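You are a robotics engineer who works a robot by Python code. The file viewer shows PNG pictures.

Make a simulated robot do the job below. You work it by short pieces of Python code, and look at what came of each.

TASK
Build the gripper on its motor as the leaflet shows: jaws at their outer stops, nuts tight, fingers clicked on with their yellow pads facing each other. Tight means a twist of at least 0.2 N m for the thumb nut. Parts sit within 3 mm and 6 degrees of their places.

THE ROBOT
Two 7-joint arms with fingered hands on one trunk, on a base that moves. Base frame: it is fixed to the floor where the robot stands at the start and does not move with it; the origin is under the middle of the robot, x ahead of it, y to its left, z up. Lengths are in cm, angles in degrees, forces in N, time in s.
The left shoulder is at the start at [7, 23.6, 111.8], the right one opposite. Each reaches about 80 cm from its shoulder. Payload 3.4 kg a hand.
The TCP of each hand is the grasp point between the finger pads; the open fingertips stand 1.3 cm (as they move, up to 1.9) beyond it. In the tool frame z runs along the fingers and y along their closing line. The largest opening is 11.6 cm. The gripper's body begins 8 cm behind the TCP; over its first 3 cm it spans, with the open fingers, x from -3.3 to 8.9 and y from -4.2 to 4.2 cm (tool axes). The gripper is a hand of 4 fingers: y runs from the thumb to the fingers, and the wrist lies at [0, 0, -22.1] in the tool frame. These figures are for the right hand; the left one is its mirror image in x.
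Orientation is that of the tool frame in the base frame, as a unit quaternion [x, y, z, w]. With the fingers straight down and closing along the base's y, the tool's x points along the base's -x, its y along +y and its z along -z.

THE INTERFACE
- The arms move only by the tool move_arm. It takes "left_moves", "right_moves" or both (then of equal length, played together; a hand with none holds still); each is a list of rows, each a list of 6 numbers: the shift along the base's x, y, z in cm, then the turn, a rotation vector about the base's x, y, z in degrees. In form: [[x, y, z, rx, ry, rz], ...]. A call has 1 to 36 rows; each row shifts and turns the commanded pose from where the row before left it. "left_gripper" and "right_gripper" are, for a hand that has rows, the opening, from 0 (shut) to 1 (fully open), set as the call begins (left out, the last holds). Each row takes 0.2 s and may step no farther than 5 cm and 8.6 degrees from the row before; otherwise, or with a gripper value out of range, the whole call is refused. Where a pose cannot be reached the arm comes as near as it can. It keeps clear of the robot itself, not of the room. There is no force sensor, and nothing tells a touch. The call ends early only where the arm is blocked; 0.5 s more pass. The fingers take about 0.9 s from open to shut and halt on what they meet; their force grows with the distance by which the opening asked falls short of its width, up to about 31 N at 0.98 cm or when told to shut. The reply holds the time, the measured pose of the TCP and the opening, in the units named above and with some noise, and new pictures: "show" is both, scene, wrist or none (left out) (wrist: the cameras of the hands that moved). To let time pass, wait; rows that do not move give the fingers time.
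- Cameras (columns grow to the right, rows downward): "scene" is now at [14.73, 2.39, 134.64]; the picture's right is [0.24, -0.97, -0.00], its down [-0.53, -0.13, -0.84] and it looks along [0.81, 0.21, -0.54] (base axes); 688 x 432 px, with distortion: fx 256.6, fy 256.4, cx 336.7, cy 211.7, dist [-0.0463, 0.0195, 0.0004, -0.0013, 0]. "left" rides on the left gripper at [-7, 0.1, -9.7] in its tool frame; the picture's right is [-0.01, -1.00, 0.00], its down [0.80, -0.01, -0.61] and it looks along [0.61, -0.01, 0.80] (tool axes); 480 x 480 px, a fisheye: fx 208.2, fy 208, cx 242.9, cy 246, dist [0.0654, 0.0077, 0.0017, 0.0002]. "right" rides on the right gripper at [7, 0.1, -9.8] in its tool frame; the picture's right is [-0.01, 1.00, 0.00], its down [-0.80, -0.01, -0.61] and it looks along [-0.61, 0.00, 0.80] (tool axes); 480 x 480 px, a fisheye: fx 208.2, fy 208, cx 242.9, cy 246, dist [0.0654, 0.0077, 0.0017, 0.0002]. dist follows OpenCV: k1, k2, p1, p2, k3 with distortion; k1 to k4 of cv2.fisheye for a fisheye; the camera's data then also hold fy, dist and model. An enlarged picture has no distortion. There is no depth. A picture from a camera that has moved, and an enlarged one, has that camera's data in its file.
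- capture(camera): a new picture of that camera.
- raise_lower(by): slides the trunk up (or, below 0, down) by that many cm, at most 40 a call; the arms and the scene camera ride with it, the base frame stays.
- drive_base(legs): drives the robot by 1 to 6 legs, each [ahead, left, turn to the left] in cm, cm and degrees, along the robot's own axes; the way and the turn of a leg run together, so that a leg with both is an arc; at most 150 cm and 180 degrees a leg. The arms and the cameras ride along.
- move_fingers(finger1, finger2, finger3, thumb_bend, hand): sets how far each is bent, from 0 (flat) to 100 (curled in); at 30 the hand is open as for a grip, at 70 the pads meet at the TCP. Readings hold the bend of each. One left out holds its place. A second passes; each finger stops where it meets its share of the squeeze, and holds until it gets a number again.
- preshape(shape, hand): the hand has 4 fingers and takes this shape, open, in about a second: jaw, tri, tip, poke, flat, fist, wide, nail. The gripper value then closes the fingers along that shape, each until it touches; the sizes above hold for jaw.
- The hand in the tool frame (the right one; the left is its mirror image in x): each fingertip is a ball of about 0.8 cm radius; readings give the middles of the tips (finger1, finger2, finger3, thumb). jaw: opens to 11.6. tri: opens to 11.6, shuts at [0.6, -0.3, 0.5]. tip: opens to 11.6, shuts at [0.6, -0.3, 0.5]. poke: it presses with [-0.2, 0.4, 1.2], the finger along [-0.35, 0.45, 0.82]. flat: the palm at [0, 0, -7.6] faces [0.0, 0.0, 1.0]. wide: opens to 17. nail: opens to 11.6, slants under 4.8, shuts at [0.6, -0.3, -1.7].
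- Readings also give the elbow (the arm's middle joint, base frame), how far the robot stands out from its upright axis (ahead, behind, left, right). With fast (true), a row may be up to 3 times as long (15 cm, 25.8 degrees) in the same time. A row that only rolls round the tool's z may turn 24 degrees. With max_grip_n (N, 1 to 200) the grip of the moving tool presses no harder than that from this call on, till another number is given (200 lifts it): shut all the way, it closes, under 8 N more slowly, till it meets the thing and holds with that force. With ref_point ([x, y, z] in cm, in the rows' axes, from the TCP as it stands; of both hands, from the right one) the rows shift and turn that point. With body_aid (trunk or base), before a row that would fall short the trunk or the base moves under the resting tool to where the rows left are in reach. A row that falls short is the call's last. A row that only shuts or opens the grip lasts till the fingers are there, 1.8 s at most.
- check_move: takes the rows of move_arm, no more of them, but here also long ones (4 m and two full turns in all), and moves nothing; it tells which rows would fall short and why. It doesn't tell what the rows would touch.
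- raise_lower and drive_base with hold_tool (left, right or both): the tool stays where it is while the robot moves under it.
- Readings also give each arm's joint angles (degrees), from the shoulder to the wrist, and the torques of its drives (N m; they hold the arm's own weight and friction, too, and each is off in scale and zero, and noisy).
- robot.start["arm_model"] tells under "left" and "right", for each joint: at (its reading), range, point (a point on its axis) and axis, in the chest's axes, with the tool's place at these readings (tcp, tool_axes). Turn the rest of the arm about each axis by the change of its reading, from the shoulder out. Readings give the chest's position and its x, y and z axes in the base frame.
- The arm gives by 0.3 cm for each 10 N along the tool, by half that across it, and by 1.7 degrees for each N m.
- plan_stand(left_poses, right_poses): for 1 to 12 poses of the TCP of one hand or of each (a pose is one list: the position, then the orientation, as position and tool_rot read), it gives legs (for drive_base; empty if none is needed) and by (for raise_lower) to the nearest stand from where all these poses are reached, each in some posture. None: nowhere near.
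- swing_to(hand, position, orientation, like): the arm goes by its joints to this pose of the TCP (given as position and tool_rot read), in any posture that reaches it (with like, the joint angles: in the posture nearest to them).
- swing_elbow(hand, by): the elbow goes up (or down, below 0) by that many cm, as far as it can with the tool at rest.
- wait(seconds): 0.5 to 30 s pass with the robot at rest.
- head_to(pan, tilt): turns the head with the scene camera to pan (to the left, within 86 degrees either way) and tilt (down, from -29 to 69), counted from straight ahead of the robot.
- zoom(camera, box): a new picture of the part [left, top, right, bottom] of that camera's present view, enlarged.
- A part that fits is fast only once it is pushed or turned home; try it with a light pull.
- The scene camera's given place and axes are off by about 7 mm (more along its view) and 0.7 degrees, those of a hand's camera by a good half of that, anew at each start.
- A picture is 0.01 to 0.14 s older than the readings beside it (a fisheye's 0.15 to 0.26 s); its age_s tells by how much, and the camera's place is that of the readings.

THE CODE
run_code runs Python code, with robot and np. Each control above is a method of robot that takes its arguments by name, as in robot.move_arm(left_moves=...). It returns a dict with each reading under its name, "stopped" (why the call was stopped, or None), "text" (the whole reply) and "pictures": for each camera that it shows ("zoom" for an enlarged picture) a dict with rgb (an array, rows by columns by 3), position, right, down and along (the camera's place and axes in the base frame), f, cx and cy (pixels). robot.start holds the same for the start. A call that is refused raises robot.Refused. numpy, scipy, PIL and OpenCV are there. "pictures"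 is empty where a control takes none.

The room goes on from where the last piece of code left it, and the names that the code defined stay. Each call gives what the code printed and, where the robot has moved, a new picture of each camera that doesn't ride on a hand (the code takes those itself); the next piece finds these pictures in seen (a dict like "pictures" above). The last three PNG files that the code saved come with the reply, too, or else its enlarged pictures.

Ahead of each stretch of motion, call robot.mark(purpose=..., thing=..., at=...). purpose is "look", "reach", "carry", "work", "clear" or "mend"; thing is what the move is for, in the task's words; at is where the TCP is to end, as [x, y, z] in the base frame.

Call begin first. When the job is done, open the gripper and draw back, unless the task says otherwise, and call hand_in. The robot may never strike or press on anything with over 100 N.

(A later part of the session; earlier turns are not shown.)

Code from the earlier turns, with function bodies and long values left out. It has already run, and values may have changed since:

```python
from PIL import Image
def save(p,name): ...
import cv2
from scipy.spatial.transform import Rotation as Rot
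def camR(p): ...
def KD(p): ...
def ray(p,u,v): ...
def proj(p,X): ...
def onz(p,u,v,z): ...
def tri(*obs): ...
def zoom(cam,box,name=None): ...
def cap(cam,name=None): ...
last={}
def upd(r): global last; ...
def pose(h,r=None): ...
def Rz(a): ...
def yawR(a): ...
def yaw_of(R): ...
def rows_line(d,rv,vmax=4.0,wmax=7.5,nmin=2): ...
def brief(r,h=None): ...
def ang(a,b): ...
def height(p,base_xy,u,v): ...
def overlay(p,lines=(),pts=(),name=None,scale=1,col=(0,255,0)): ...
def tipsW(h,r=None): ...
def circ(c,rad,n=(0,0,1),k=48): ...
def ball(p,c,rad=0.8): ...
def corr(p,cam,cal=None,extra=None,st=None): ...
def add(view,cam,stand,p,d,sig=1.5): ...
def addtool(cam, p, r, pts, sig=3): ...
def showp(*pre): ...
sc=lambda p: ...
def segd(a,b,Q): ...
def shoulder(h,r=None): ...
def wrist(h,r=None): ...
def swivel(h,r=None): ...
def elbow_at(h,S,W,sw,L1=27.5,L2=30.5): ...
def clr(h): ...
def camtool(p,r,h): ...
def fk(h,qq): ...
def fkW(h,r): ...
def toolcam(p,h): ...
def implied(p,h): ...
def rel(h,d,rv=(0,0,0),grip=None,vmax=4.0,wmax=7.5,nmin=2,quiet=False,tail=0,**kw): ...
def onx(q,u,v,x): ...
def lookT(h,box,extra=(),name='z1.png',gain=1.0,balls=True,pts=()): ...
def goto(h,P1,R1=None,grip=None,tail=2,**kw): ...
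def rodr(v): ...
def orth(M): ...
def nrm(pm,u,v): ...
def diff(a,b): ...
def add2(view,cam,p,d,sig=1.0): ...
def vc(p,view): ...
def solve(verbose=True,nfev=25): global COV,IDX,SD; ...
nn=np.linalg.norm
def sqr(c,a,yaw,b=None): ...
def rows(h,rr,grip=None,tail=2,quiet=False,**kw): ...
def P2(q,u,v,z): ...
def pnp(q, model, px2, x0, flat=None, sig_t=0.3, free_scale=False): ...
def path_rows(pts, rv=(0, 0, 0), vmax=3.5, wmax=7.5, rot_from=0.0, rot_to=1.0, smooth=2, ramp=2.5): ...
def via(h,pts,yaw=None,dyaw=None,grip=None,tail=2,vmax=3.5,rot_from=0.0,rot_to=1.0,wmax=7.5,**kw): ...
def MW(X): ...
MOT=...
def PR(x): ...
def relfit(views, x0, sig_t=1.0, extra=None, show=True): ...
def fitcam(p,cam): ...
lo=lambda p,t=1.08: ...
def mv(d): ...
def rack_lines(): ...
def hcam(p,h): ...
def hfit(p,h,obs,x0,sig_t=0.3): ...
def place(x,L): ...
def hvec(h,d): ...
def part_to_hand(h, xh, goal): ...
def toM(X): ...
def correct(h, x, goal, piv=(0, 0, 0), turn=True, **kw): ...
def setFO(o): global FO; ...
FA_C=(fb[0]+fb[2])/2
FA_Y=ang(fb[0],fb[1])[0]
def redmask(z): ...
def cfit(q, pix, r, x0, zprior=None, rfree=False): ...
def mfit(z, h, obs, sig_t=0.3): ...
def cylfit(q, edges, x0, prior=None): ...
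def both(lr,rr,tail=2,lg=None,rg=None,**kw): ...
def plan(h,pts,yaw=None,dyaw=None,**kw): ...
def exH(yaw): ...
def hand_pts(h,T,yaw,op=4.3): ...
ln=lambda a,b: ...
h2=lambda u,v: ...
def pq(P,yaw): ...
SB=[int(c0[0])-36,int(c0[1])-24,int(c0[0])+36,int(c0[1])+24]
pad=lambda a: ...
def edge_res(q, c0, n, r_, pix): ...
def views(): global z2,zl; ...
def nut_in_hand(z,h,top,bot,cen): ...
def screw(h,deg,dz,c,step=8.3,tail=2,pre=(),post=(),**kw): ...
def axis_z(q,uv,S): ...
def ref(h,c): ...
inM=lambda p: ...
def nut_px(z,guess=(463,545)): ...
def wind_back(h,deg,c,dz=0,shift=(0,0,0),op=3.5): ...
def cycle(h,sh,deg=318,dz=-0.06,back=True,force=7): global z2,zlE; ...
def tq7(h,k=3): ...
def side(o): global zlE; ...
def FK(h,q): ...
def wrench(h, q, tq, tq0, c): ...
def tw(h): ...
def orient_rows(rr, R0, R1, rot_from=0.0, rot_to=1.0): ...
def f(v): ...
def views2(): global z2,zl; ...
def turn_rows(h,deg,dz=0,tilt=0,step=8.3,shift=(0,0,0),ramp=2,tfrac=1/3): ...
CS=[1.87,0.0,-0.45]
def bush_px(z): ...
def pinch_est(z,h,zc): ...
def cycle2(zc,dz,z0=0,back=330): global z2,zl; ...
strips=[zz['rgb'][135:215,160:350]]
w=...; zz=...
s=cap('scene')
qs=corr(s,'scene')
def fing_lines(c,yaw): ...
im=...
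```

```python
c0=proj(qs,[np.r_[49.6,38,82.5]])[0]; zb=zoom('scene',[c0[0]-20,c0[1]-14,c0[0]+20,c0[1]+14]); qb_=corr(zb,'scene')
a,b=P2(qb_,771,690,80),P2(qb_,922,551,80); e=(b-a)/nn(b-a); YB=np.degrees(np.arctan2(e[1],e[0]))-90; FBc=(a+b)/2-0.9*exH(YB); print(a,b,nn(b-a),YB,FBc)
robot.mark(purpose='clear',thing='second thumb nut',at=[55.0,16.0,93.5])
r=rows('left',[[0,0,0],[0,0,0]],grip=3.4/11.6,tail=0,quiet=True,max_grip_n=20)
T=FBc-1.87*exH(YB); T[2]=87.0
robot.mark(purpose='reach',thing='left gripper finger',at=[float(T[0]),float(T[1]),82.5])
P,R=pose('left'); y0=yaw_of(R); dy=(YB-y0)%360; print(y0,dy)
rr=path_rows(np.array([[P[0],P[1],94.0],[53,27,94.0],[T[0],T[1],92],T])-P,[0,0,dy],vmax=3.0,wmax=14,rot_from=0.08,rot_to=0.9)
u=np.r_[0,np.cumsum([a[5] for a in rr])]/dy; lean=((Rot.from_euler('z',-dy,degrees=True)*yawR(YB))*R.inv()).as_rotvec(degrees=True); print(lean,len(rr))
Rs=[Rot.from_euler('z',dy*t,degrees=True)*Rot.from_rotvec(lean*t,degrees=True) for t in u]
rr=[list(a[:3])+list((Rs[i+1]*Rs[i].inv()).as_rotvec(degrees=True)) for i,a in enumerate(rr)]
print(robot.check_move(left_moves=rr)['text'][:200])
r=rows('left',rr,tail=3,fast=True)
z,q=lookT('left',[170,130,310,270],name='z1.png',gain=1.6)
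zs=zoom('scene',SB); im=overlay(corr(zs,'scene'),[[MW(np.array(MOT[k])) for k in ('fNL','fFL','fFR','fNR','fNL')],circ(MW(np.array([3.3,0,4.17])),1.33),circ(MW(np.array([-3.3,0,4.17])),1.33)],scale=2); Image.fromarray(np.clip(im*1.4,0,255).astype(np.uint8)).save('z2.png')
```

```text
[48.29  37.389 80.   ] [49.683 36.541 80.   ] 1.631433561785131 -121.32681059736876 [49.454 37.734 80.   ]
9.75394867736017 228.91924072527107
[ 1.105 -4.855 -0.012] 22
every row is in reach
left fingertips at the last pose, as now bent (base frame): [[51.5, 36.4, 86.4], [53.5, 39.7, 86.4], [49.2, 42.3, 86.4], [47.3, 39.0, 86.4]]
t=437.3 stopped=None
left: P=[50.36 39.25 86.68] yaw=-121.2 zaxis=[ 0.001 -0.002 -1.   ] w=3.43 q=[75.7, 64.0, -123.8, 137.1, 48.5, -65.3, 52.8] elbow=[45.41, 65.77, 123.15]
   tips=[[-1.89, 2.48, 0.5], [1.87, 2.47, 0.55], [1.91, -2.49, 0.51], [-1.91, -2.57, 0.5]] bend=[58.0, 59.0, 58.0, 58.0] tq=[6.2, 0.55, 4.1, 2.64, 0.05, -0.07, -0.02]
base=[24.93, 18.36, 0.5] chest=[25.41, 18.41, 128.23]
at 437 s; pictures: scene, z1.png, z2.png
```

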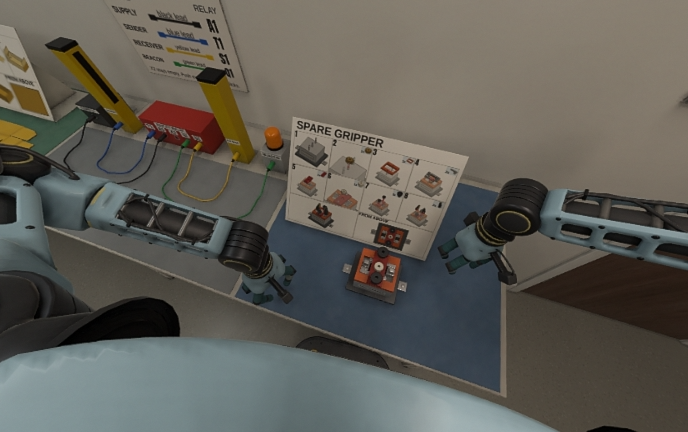

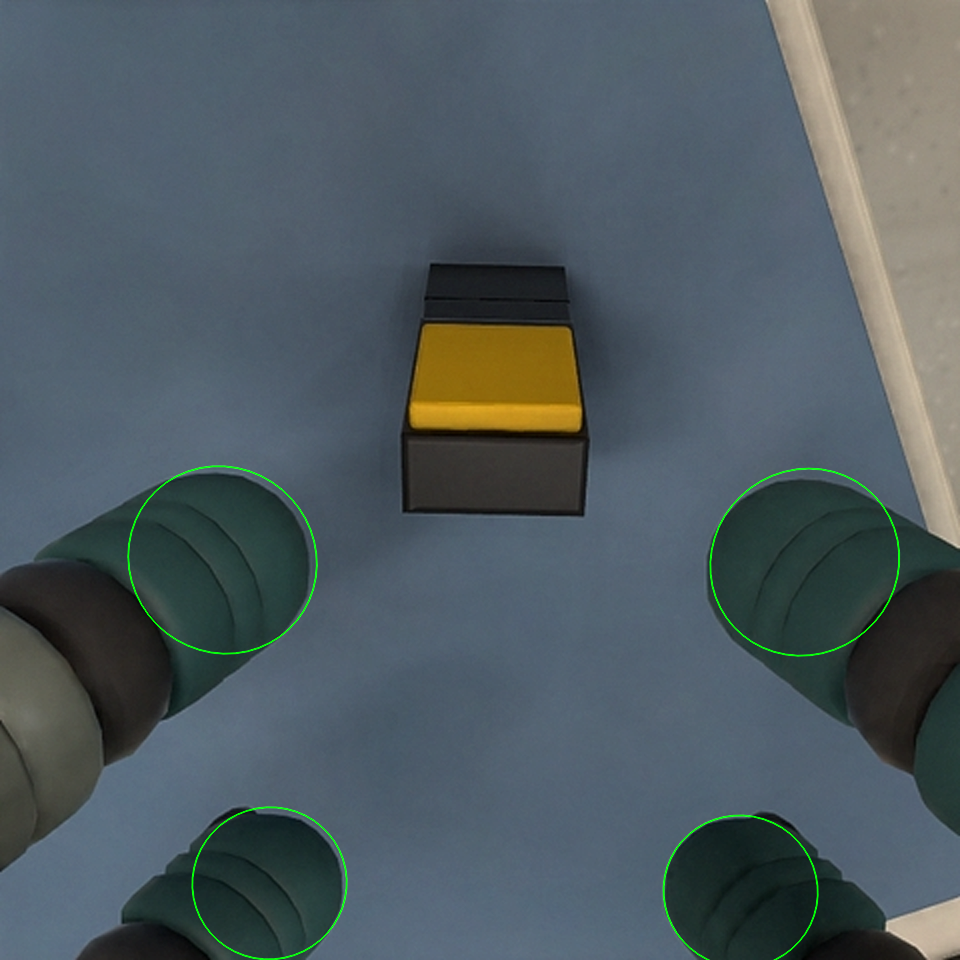

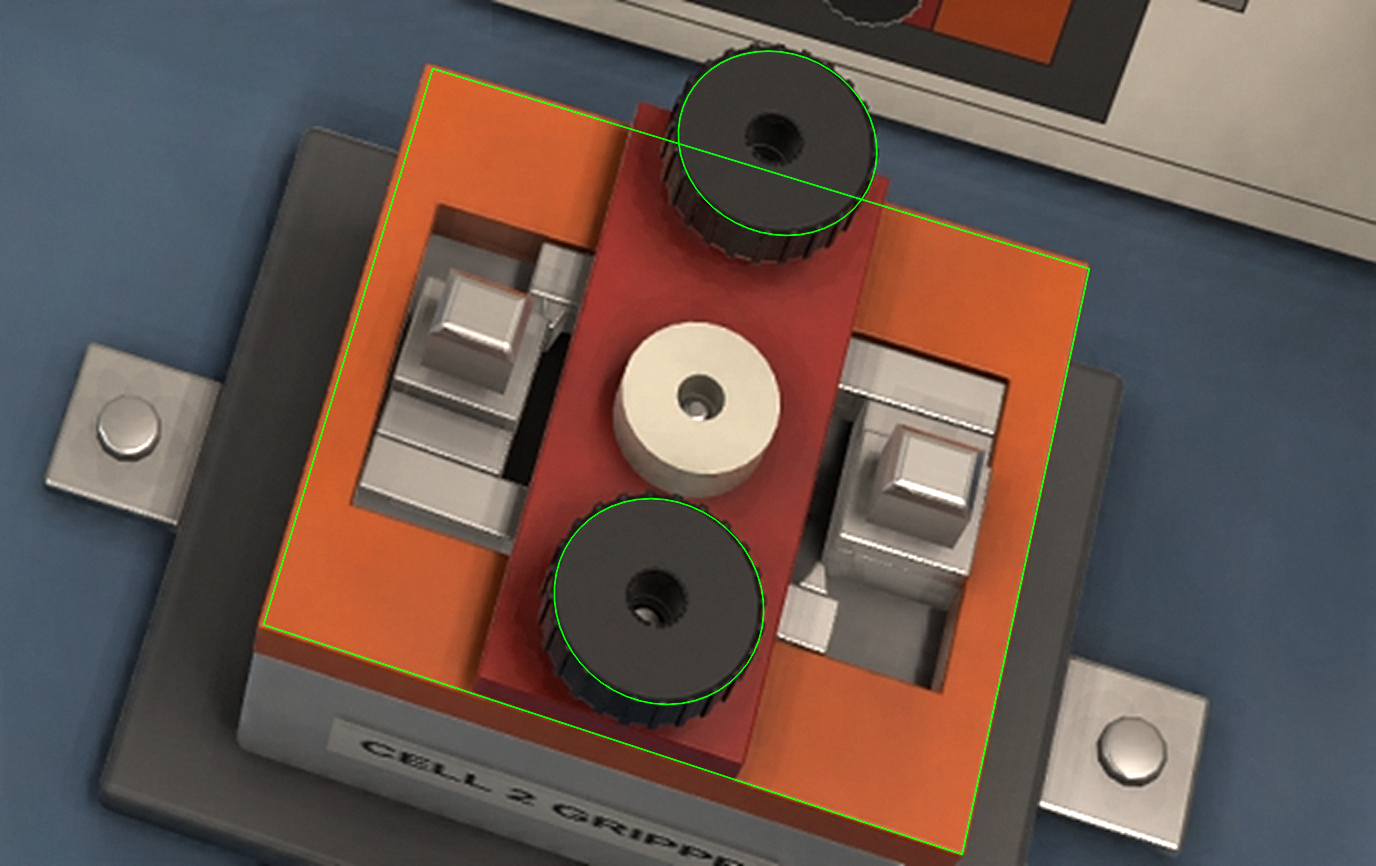

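```python
FG={'bL':(0.9,0.815,0),'bR':(0.9,-0.815,0),'tL':(0.9,0.815,5.5),'tR':(0.9,-0.815,5.5)}
obs=[(FG['bL'],(430,263)),(FG['bR'],(565,266)),(FG['tL'],(402,432)),(FG['tR'],(589,436))]
xf=hfit(z,'left',obs,[1.9,0,-6.6,0,0,0],sig_t=0.2)
qh=hcam(z,'left'); print(2*proj(qh,[xf[:3]+PR(xf)@np.array(o[0]) for o in obs])+.5)
for zb_ in (-6.4,-6.6,-6.8):
    a,b=P2(qh,430,263,zb_),P2(qh,565,266,zb_); print(zb_,a,b,nn(a-b))
for zt in (-0.9,-1.1,-1.3):
    a,b,c_,d_=[P2(qh,*p,zt) for p in ((402,432),(589,436),(403,512),(584,516))]; print(zt,a,b,c_,d_,nn(a-b))
```

```text
pose [ 1.86   0.121 -6.707 -0.057  0.076 -0.749] +- [0.039 0.018 0.123 0.148 0.165 0.709] rms 0.26
[[430.301 262.484]
 [563.992 265.547]
 [402.547 432.384]
 [588.959 436.311]]
-6.4 [ 2.845  0.913 -6.4  ] [ 2.824 -0.702 -6.4  ] 1.6151085509537237
-6.6 [ 2.793  0.922 -6.6  ] [ 2.772 -0.713 -6.6  ] 1.635389045277333
-6.8 [ 2.741  0.932 -6.8  ] [ 2.72  -0.723 -6.8  ] 1.6556695396009424
-0.9 [ 2.902  0.911 -0.9  ] [ 2.88  -0.677 -0.9  ] [ 2.174  0.93  -0.9  ] [ 2.149 -0.67  -0.9  ] 1.5880082160881035
-1.1 [ 2.824  0.926 -1.1  ] [ 2.802 -0.692 -1.1  ] [ 2.083  0.946 -1.1  ] [ 2.057 -0.685 -1.1  ] 1.6184657016258945
-1.3 [ 2.746  0.941 -1.3  ] [ 2.723 -0.708 -1.3  ] [ 1.991  0.961 -1.3  ] [ 1.965 -0.7   -1.3  ] 1.6489231871636862
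at 437 s; pictures: none, as the robot has not moved
```

```python
d=hvec('left',[0.0,0.12,0])
r=rows('left',[[d[0]*.5,d[1]*.5,-0.6,0,0,-0.4],[d[0]*.5,d[1]*.5,-1.1,0,0,-0.35],[0,0,-1.2],[0,0,-0.9],[0,0,-0.5]],tail=3)
z,q=lookT('left',[170,160,310,300],name='z1.png',gain=1.6)
```

```text
t=438.9 stopped=None
left: P=[50.49 39.25 82.63] yaw=-122.1 zaxis=[-0.003 -0.004 -1.   ] w=3.43 q=[69.4, 58.9, -124.4, 128.7, 43.8, -60.2, 53.6] elbow=[46.49, 64.64, 121.58]
   tips=[[-1.89, 2.48, 0.5], [1.87, 2.47, 0.55], [1.91, -2.49, 0.51], [-1.91, -2.57, 0.5]] bend=[58.0, 59.0, 58.0, 58.0] tq=[7.2, 1.94, 3.86, 2.93, 0.05, -0.06, -0.07]
base=[24.93, 18.36, 0.5] chest=[25.51, 18.5, 128.91]
at 439 s; pictures: scene, z1.png
```

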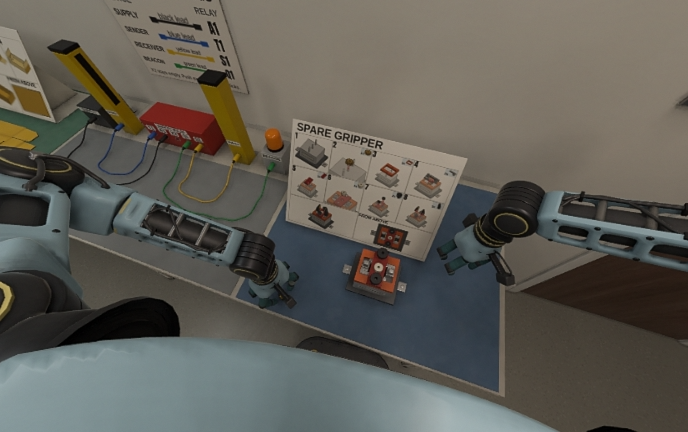

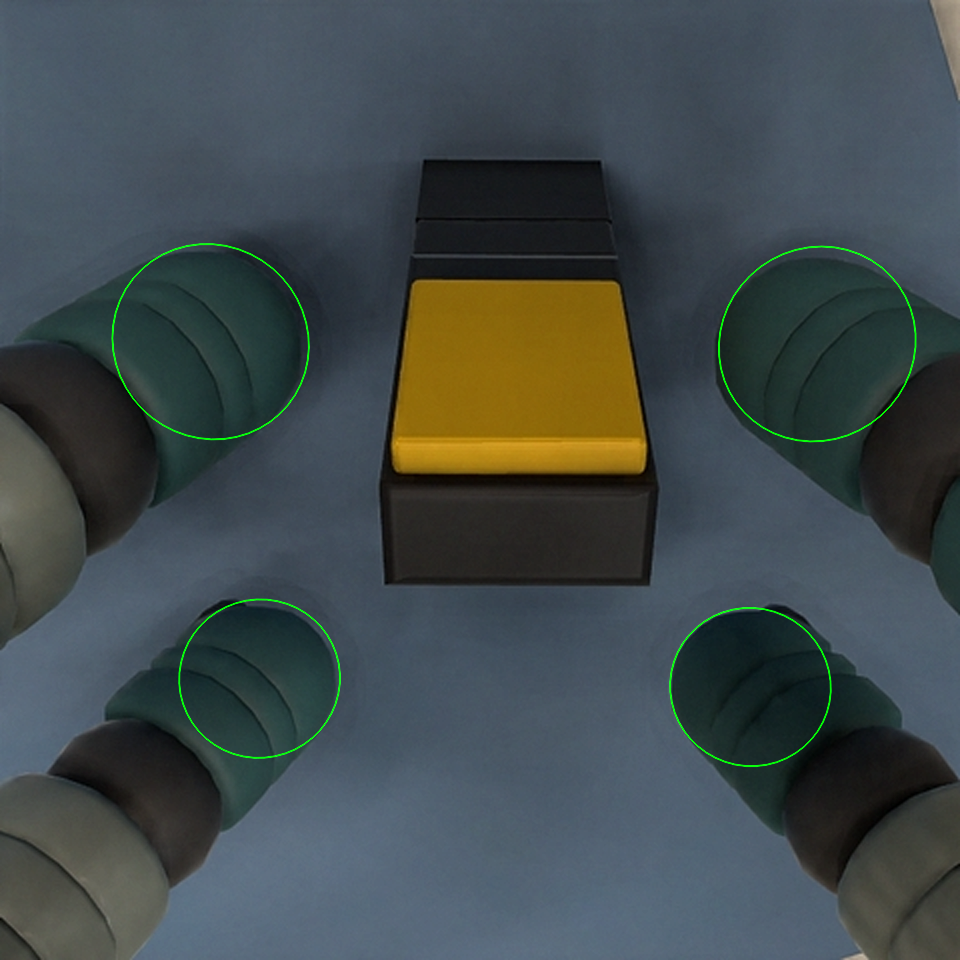

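```python
FG.update(kL=(0.15,0.815,5.5),kR=(0.15,-0.815,5.5))
obs=[(FG['bL'],(423,159)),(FG['bR'],(602,160)),(FG['tL'],(379,482)),(FG['tR'],(659,484)),(FG['kL'],(385,584)),(FG['kR'],(650,585))]
xf=hfit(z,'left',obs,[1.9,0,-2.4,0,0,0],sig_t=0.2)
qh=hcam(z,'left'); print(np.round(2*proj(qh,[xf[:3]+PR(xf)@np.array(o[0]) for o in obs])+.5-np.array([o[1] for o in obs])))
if abs(xf[0]-1.85)<0.2 and abs(xf[1])<0.15:
    r=rows('left',[[0,0,0]],grip=0,tail=0,max_grip_n=5,quiet=True)
    r=rows('left',[[0,0,0]],tail=1,quiet=True)
    r=rows('left',[[0,0,0]],tail=1,max_grip_n=18)
    z,q=lookT('left',[170,160,310,300],name='z1.png',gain=1.6)
```

```text
pose [ 1.863 -0.04  -2.483 -0.046  0.154  0.13 ] +- [0.02  0.013 0.038 0.123 0.146 0.414] rms 0.36
[[ 0. -1.]
 [-1. -1.]
 [ 1.  0.]
 [-0. -0.]
 [ 1.  1.]
 [-1.  1.]]
t=441.7 stopped=None
left: P=[50.49 39.25 82.63] yaw=-122.1 zaxis=[-0.003 -0.004 -1.   ] w=0.81 q=[69.4, 58.9, -124.4, 128.7, 43.8, -60.2, 53.7] elbow=[46.49, 64.64, 121.58]
   tips=[[-1.81, 1.39, 0.43], [1.87, 0.47, 0.29], [1.89, -0.48, 0.34], [-1.83, -1.23, 0.4]] bend=[66.0, 72.0, 72.0, 66.0] tq=[6.98, 1.45, 3.81, 2.94, 0.0, -0.02, -0.05]
base=[24.93, 18.36, 0.5] chest=[25.51, 18.5, 128.91]
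at 442 s; pictures: scene, z1.png
```

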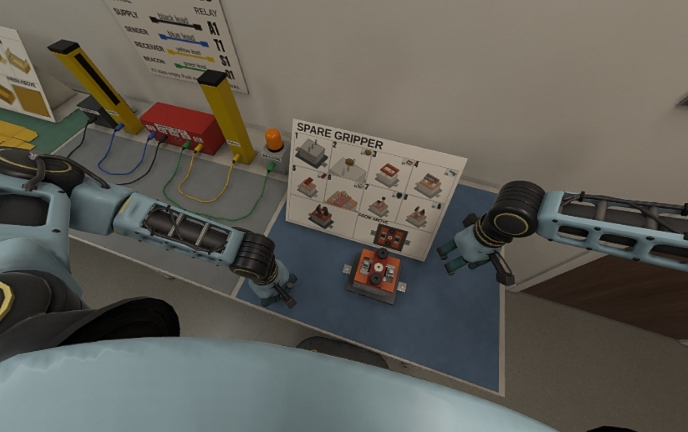

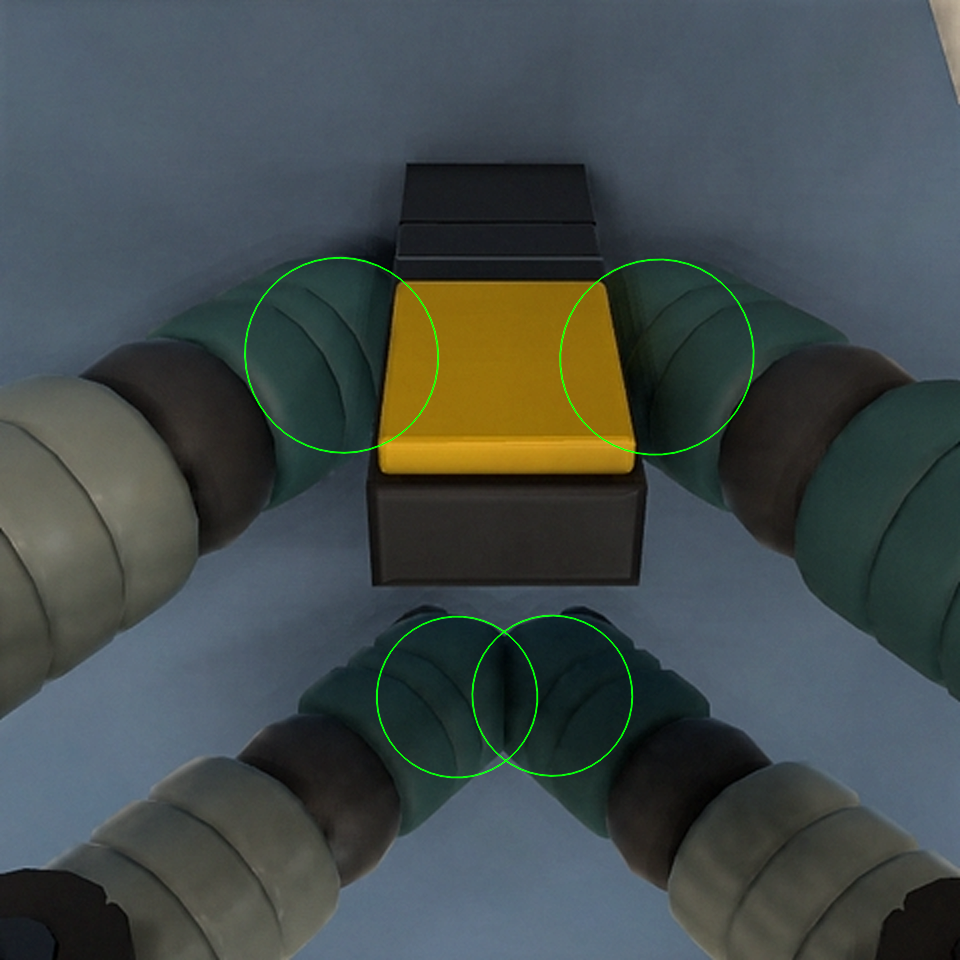

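```python
obs=[(FG['bL'],(407,163)),(FG['bR'],(585,163)),(FG['tL'],(366,483)),(FG['tR'],(648,484)),(FG['kL'],(373,586)),(FG['kR'],(639,586))]
xf=hfit(z,'left',obs,[1.9,0,-2.4,0,0,0],sig_t=2)
goal=np.array([0,3.1,3.9,0,0,-90.])
Pg,Rg=part_to_hand('left',np.r_[xf[:3],0,0,xf[5]],goal); print(Pg,yaw_of(Rg))
robot.mark(purpose='carry',thing='left gripper finger',at=[float(v) for v in Pg])
P,R=pose('left')
rr=path_rows(np.array([[P[0],P[1],88],[55,32,93.5],[Pg[0],Pg[1]+2,94],Pg])-P,(Rg*R.inv()).as_rotvec(degrees=True),vmax=2.3,ramp=4,rot_from=0.15,rot_to=0.8)
r=rows('left',rr,tail=3)
z,q=lookT('left',[170,120,310,260],name='z1.png',gain=1.5,balls=False)
pr=cap('right'); qr=corr(pr,'right'); c0=proj(qr,[MW(np.array([0,3.1,4.5]))])[0]; print(c0)
overlay(qr,pts=[MW(np.array([0,3.1,2.94]))],name='z2.png',scale=2)
LB=[int(np.clip(c0[0]-35,0,410)),int(c0[1])-35]; LB+=[LB[0]+70,LB[1]+70]
zl=zoom('right',LB); im=overlay(corr(zl,'right'),pts=[MW(np.array([0,3.1,2.94]))],scale=2); Image.fromarray(np.clip(im*1.8,0,255).astype(np.uint8)).save('z3.png')
```

```text
pose [ 1.843  0.11  -2.418  0.764  0.73  -0.05 ] +- [0.02  0.015 0.043 0.153 0.21  0.418] rms 0.29
[60.276 20.556 92.368] -94.45024065976494
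t=446.3 stopped=None
left: P=[60.1  20.63 92.39] yaw=-94.3 zaxis=[ 0.007  0.001 -1.   ] w=0.88 q=[75.9, 22.5, -102.7, 110.2, 70.5, -78.0, 86.6] elbow=[57.21, 50.26, 121.96]
   tips=[[-1.81, 1.39, 0.43], [1.87, 0.47, 0.29], [1.89, -0.48, 0.34], [-1.83, -1.23, 0.4]] bend=[66.0, 72.0, 72.0, 66.0] tq=[12.08, -0.21, 6.38, 1.75, 0.05, -0.04, -0.07]
base=[24.93, 18.36, 0.5] chest=[25.58, 18.51, 128.82]
[427.989 268.521]
at 446 s; pictures: scene, z1.png, z2.png, z3.png
```

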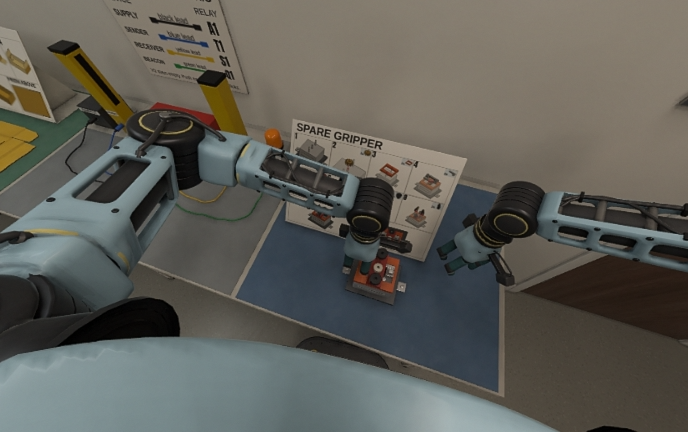

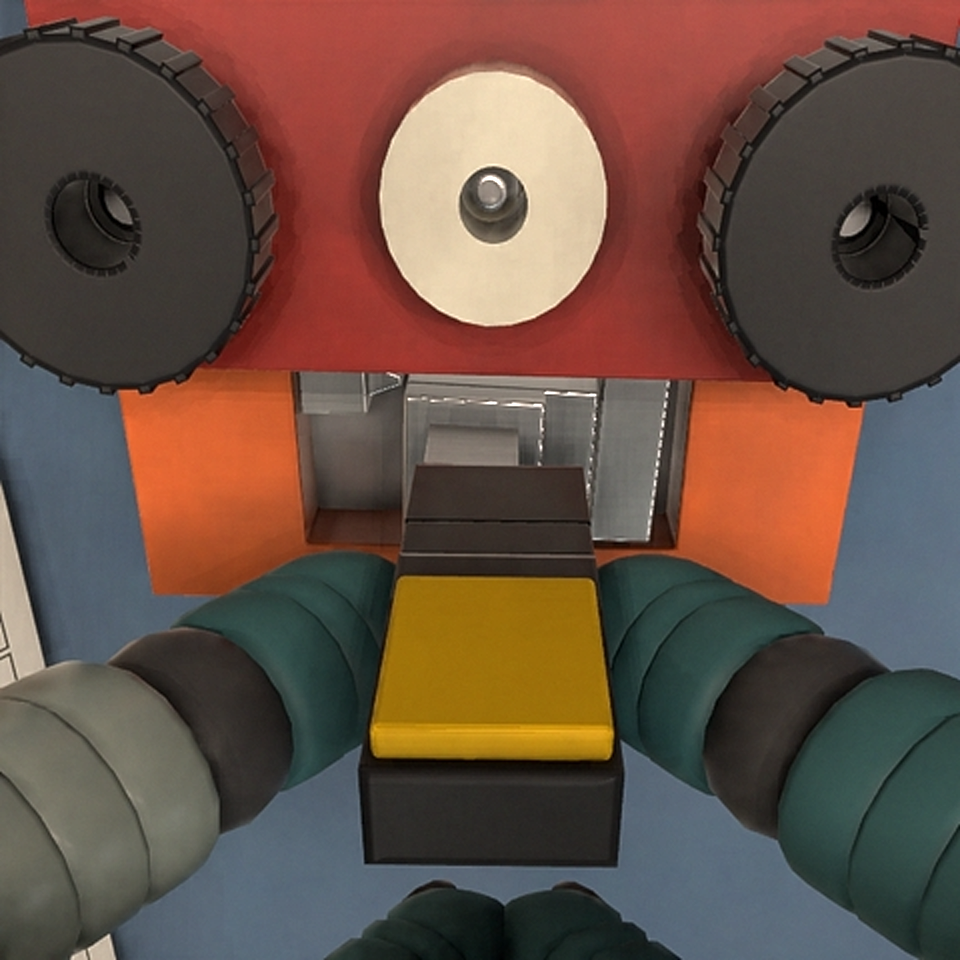

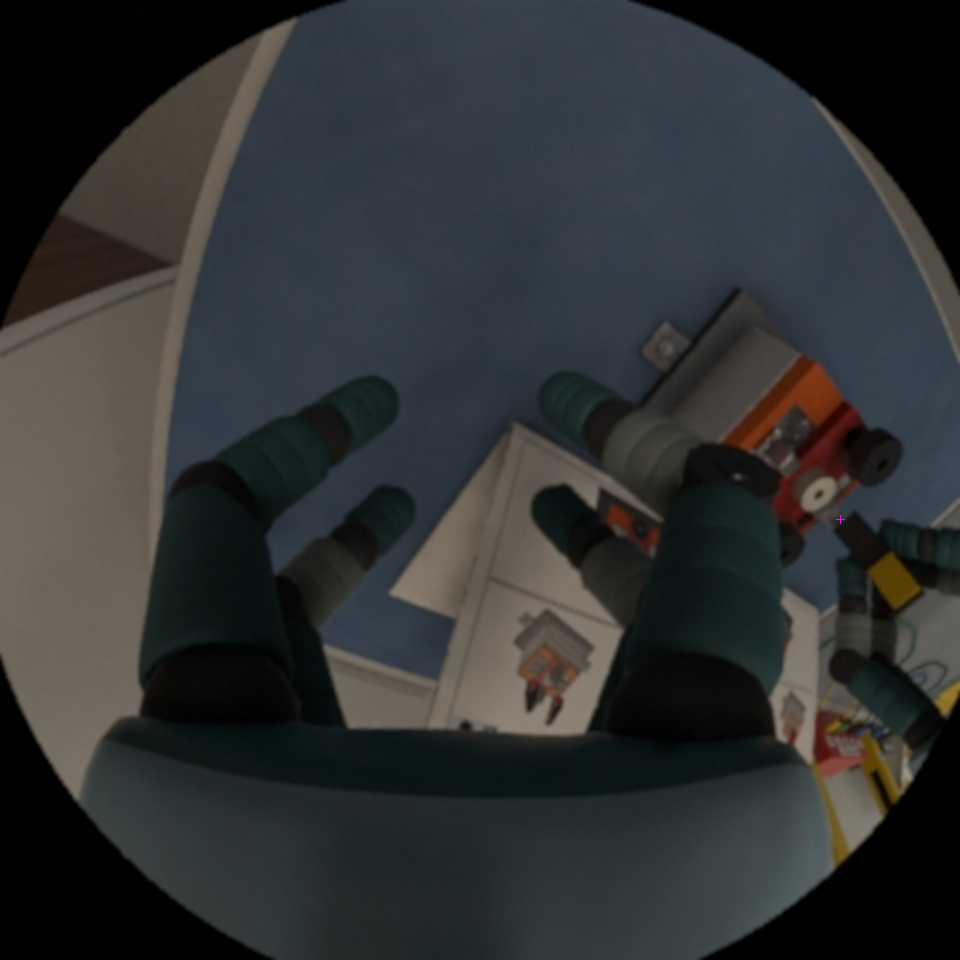

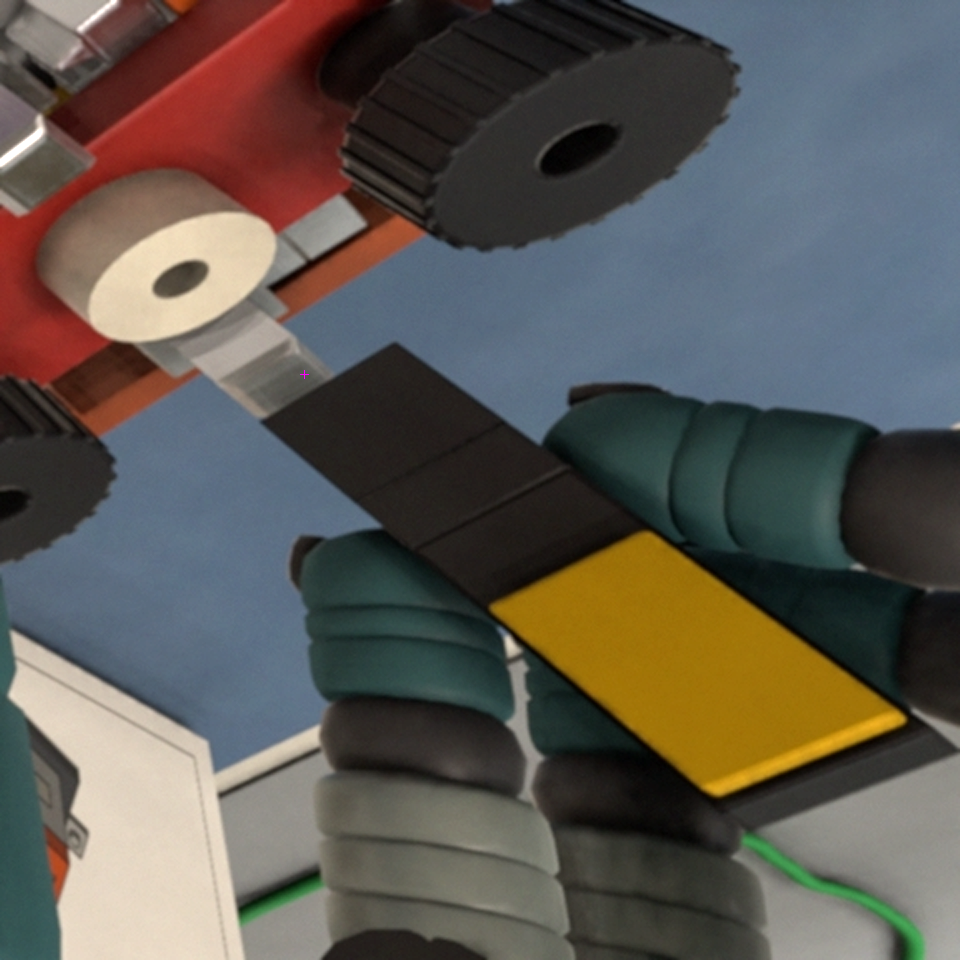

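```python
MOT['nutF']=(3.3,0.04,4.17); MOT['nutN']=(-3.3,0.02,4.17)
moT=[('bush',(494,204),2),('nutF',(94,223),1.5),('nutN',(880,236),1.5),('fFL',(155,594),1),('fNL',(829,604),1),('wNL',(678,549),2)]
poT=[(FG['bL'],(416,465)),(FG['bR'],(584,467)),(FG['tL'],(358,766)),(FG['tR'],(624,768)),(FG['kL'],(365,864)),(FG['kR'],(618,866))]
moS=[('bush',(180,279),2),('nutN',(579,150),2),('wNL',(398,215),3)]
poS=[(FG['bL'],(262,421),2),(FG['bR'],(396,342),2),(FG['kL'],(752,833),3),(FG['kR'],(957,750),3)]
x=relfit([(z,'left',moT,poT),(zl,'right',moS,poS)],[0,3.1,3.9,0,0,-90],sig_t=2)
qg=fitcam(z,'left'); qf=fitcam(zl,'right')
for nm,uv in (('peg base L',(428,425)),('peg base R',(519,428)),('ped L',(407,397)),('ped R',(543,404))): print(nm,toM(P2(qg,*uv,86.05+1.52)))
def peg_lines(cx,cy):
    B=lambda hx,hy,zz_:[MW(np.array([cx+a*hx,cy+b*hy,zz_])) for a,b in ((1,1),(1,-1),(-1,-1),(-1,1),(1,1))]
    return [B(.475,.575,1.52),B(.475,.575,2.78),B(.77,.87,1.52)]
im=overlay(qf,peg_lines(0,3.1),scale=2); Image.fromarray(np.clip(im*1.8,0,255).astype(np.uint8)).save('z2.png')
zz=zoom('left',[215,165,265,215]); im=overlay(fitcam(zz,'left'),peg_lines(0,3.1),scale=2); Image.fromarray(np.clip(im*1.4,0,255).astype(np.uint8)).save('z1.png')
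```

```text
left res(2x px) [[-4, 3], [1, 2], [5, -1], [0, -1], [-2, -1], [-2, -1], [0, 0], [0, -1], [0, 0], [0, 0], [0, 0], [-1, 1]]
right res(2x px) [[0, 4], [0, -3], [0, -2], [0, 3], [2, 1], [-5, -4], [2, -2]]
part [ -0.114   3.064   3.755  -0.032   0.79  -89.487] +- [0.02  0.024 0.041 0.219 0.281 0.46 ]
cams [ 0.03  -0.075  0.091  0.128 -0.102 -0.098  0.086 -0.028  0.078  0.001  0.011 -0.01 ]
peg base L [0.721 2.494 1.52 ]
peg base R [-0.303  2.512  1.52 ]
ped L [0.947 2.191 1.52 ]
ped R [-0.565  2.244  1.52 ]
at 446 s; pictures: z2.png, z1.png
```

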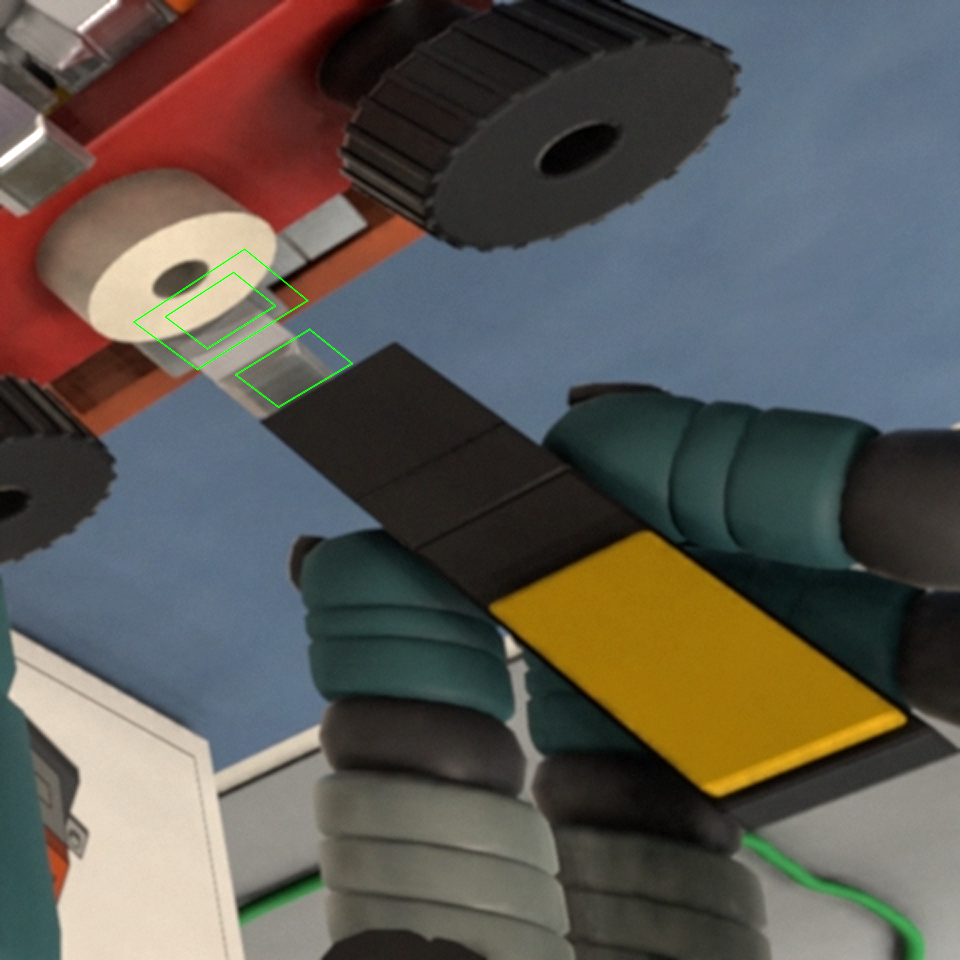

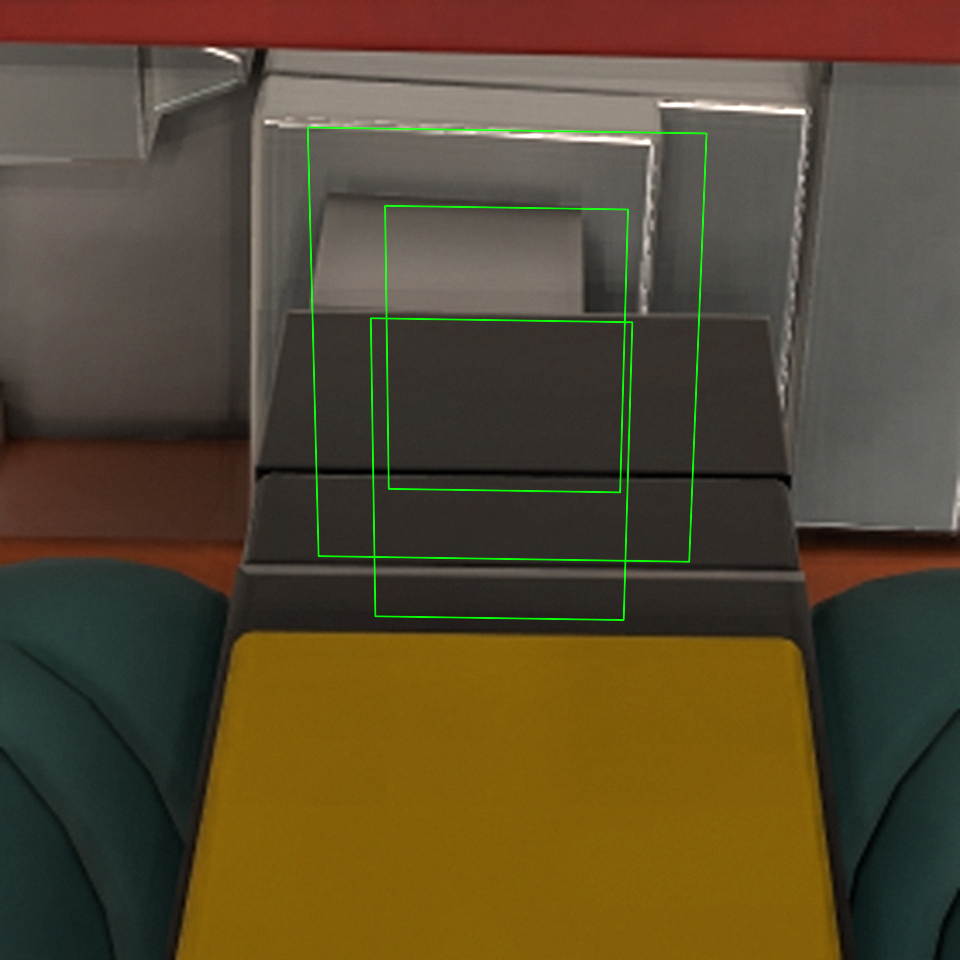

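```python
r=correct('left',x,[0.2,3.1,3.12,0,0.1,-91.8],vmax=0.3,tail=3)
def views3():
    global z,zl,zz
    z,q=lookT('left',[170,120,310,260],name='z1.png',gain=1.5,balls=False)
    zl=zoom('right',LB); im=overlay(zl,scale=2); Image.fromarray(np.clip(im*1.8,0,255).astype(np.uint8)).save('z3.png')
views3()
```

```text
d [ 0.396  0.042 -0.659] rv [-0.69   0.03  -2.313]
t=447.7 stopped=None
left: P=[60.56 20.67 91.78] yaw=-96.6 zaxis=[ 0.007 -0.007 -1.   ] w=0.88 q=[75.3, 22.5, -103.2, 109.0, 70.1, -76.7, 83.3] elbow=[57.37, 50.41, 121.68]
   tips=[[-1.81, 1.39, 0.43], [1.87, 0.47, 0.29], [1.89, -0.48, 0.34], [-1.83, -1.23, 0.4]] bend=[66.0, 72.0, 72.0, 66.0] tq=[11.48, -1.09, 6.33, 1.78, -0.01, -0.01, -0.05]
base=[24.93, 18.36, 0.5] chest=[25.59, 18.5, 128.82]
at 448 s; pictures: scene, z1.png, z3.png
```

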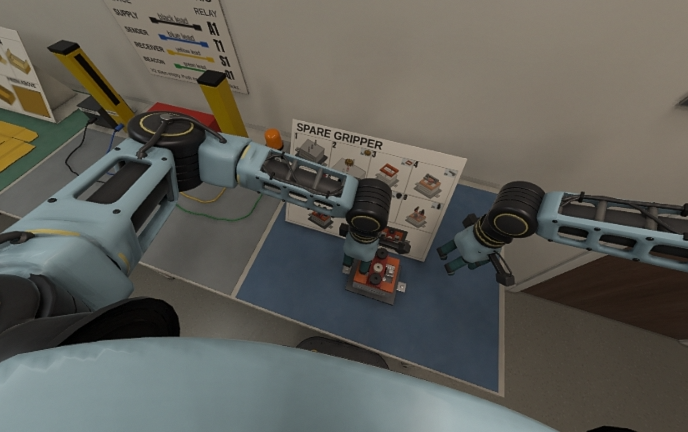

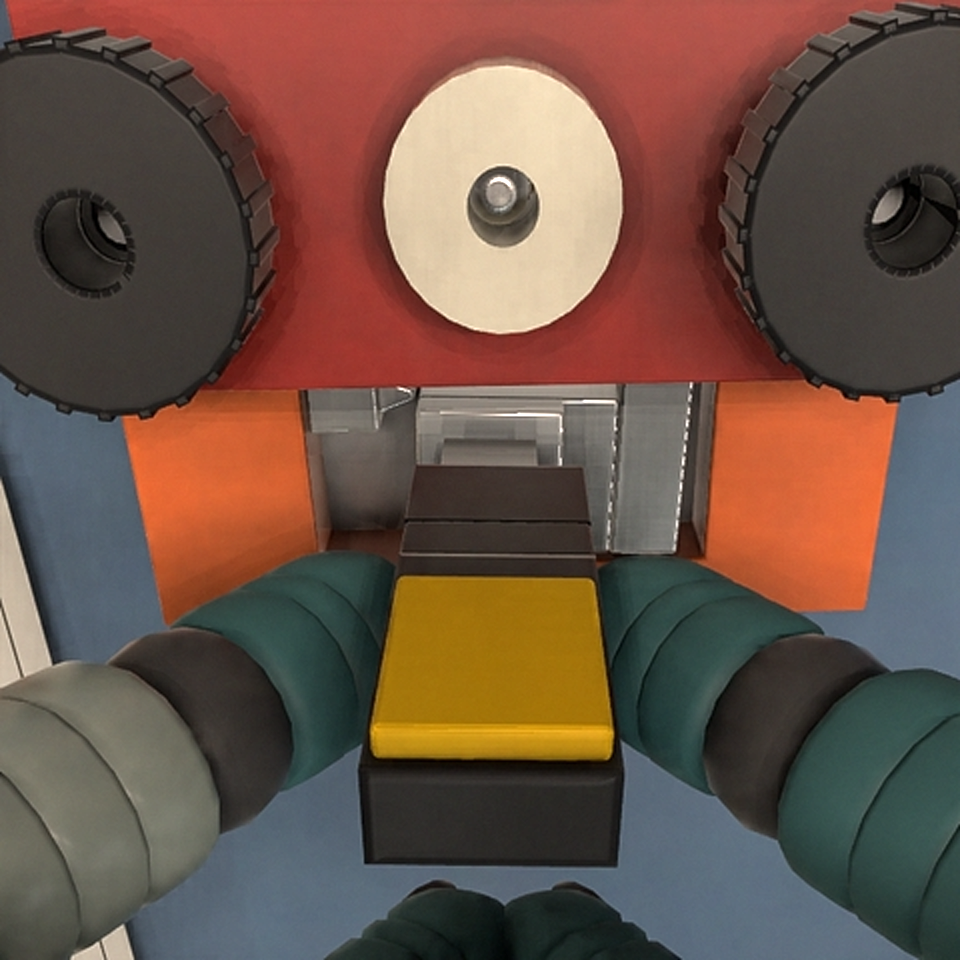

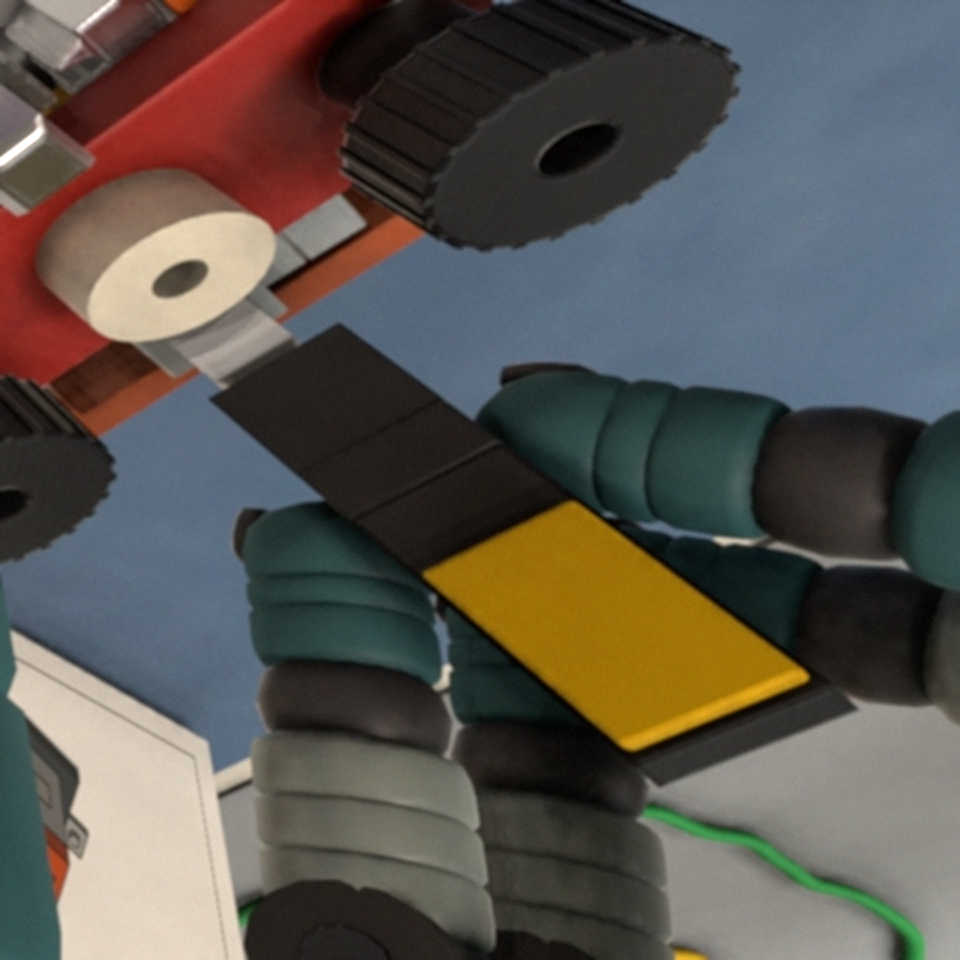

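```python
moT=[('bush',(504,207),2),('nutF',(84,243),1.5),('nutN',(916,221),1.5),('fNL',(865,609),1),('wNL',(706,555),2)]
poS=[(FG['bL'],(211,399),2),(FG['bR'],(340,323),2),(FG['kL'],(660,785),3),(FG['kR'],(857,707),3)]
x=relfit([(z,'left',moT,poT),(zl,'right',moS,poS)],[0.2,3.1,3.1,0,0,-92],sig_t=2)
qg=fitcam(z,'left')
for nm,uv in (('peg base L',(443,438)),('peg base R',(538,440)),('ped L',(420,410)),('ped R',(562,414))): print(nm,toM(P2(qg,*uv,86.05+1.52)))
```

```text
left res(2x px) [[-5, 2], [2, 2], [4, -2], [-2, -1], [-2, 1], [0, 0], [0, -1], [0, 0], [0, 0], [1, 0], [-1, 0]]
right res(2x px) [[0, 4], [0, -3], [0, -2], [0, 2], [2, 1], [-2, -2], [-1, -1]]
part [  0.097   3.156   3.107  -0.052   0.383 -91.721] +- [0.02  0.024 0.042 0.229 0.277 0.465]
cams [ 0.048 -0.109  0.175  0.039 -0.104 -0.134  0.083 -0.023  0.07  -0.005  0.019 -0.019]
peg base L [0.704 2.482 1.52 ]
peg base R [-0.322  2.528  1.52 ]
ped L [0.933 2.18  1.52 ]
ped R [-0.58   2.258  1.52 ]
at 448 s; pictures: none, as the robot has not moved
```

```python
T0=np.array([11.7,-0.7,6.35,1.77,0.02,-0.02,-0.06]); SIG=np.array([.45,.45,.25,.25,.07,.07,.03]); CS=[1.85,0.1,-2.0]
d=mv(np.array([0.11,-0.06,0]))
r=rows('left',[[d[0],d[1],-0.05],[0,0,-0.15],[0,0,-0.2],[0,0,-0.2]],tail=3); print(tw('left'))
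views3()
```

```text
t=449.2 stopped=None
left: P=[60.64 20.64 91.21] yaw=-96.6 zaxis=[ 0.007 -0.007 -1.   ] w=0.87 q=[74.7, 22.2, -103.5, 108.1, 69.6, -76.2, 83.0] elbow=[57.15, 49.97, 121.13]
   tips=[[-1.81, 1.39, 0.43], [1.87, 0.47, 0.29], [1.89, -0.48, 0.34], [-1.83, -1.23, 0.4]] bend=[66.0, 72.0, 72.0, 66.0] tq=[11.35, -0.28, 6.32, 1.76, -0.04, -0.01, -0.08]
base=[24.93, 18.36, 0.5] chest=[25.59, 18.5, 128.82]
[ 0.206 -0.066 -0.499 -0.023]
at 449 s; pictures: scene, z1.png, z3.png
```

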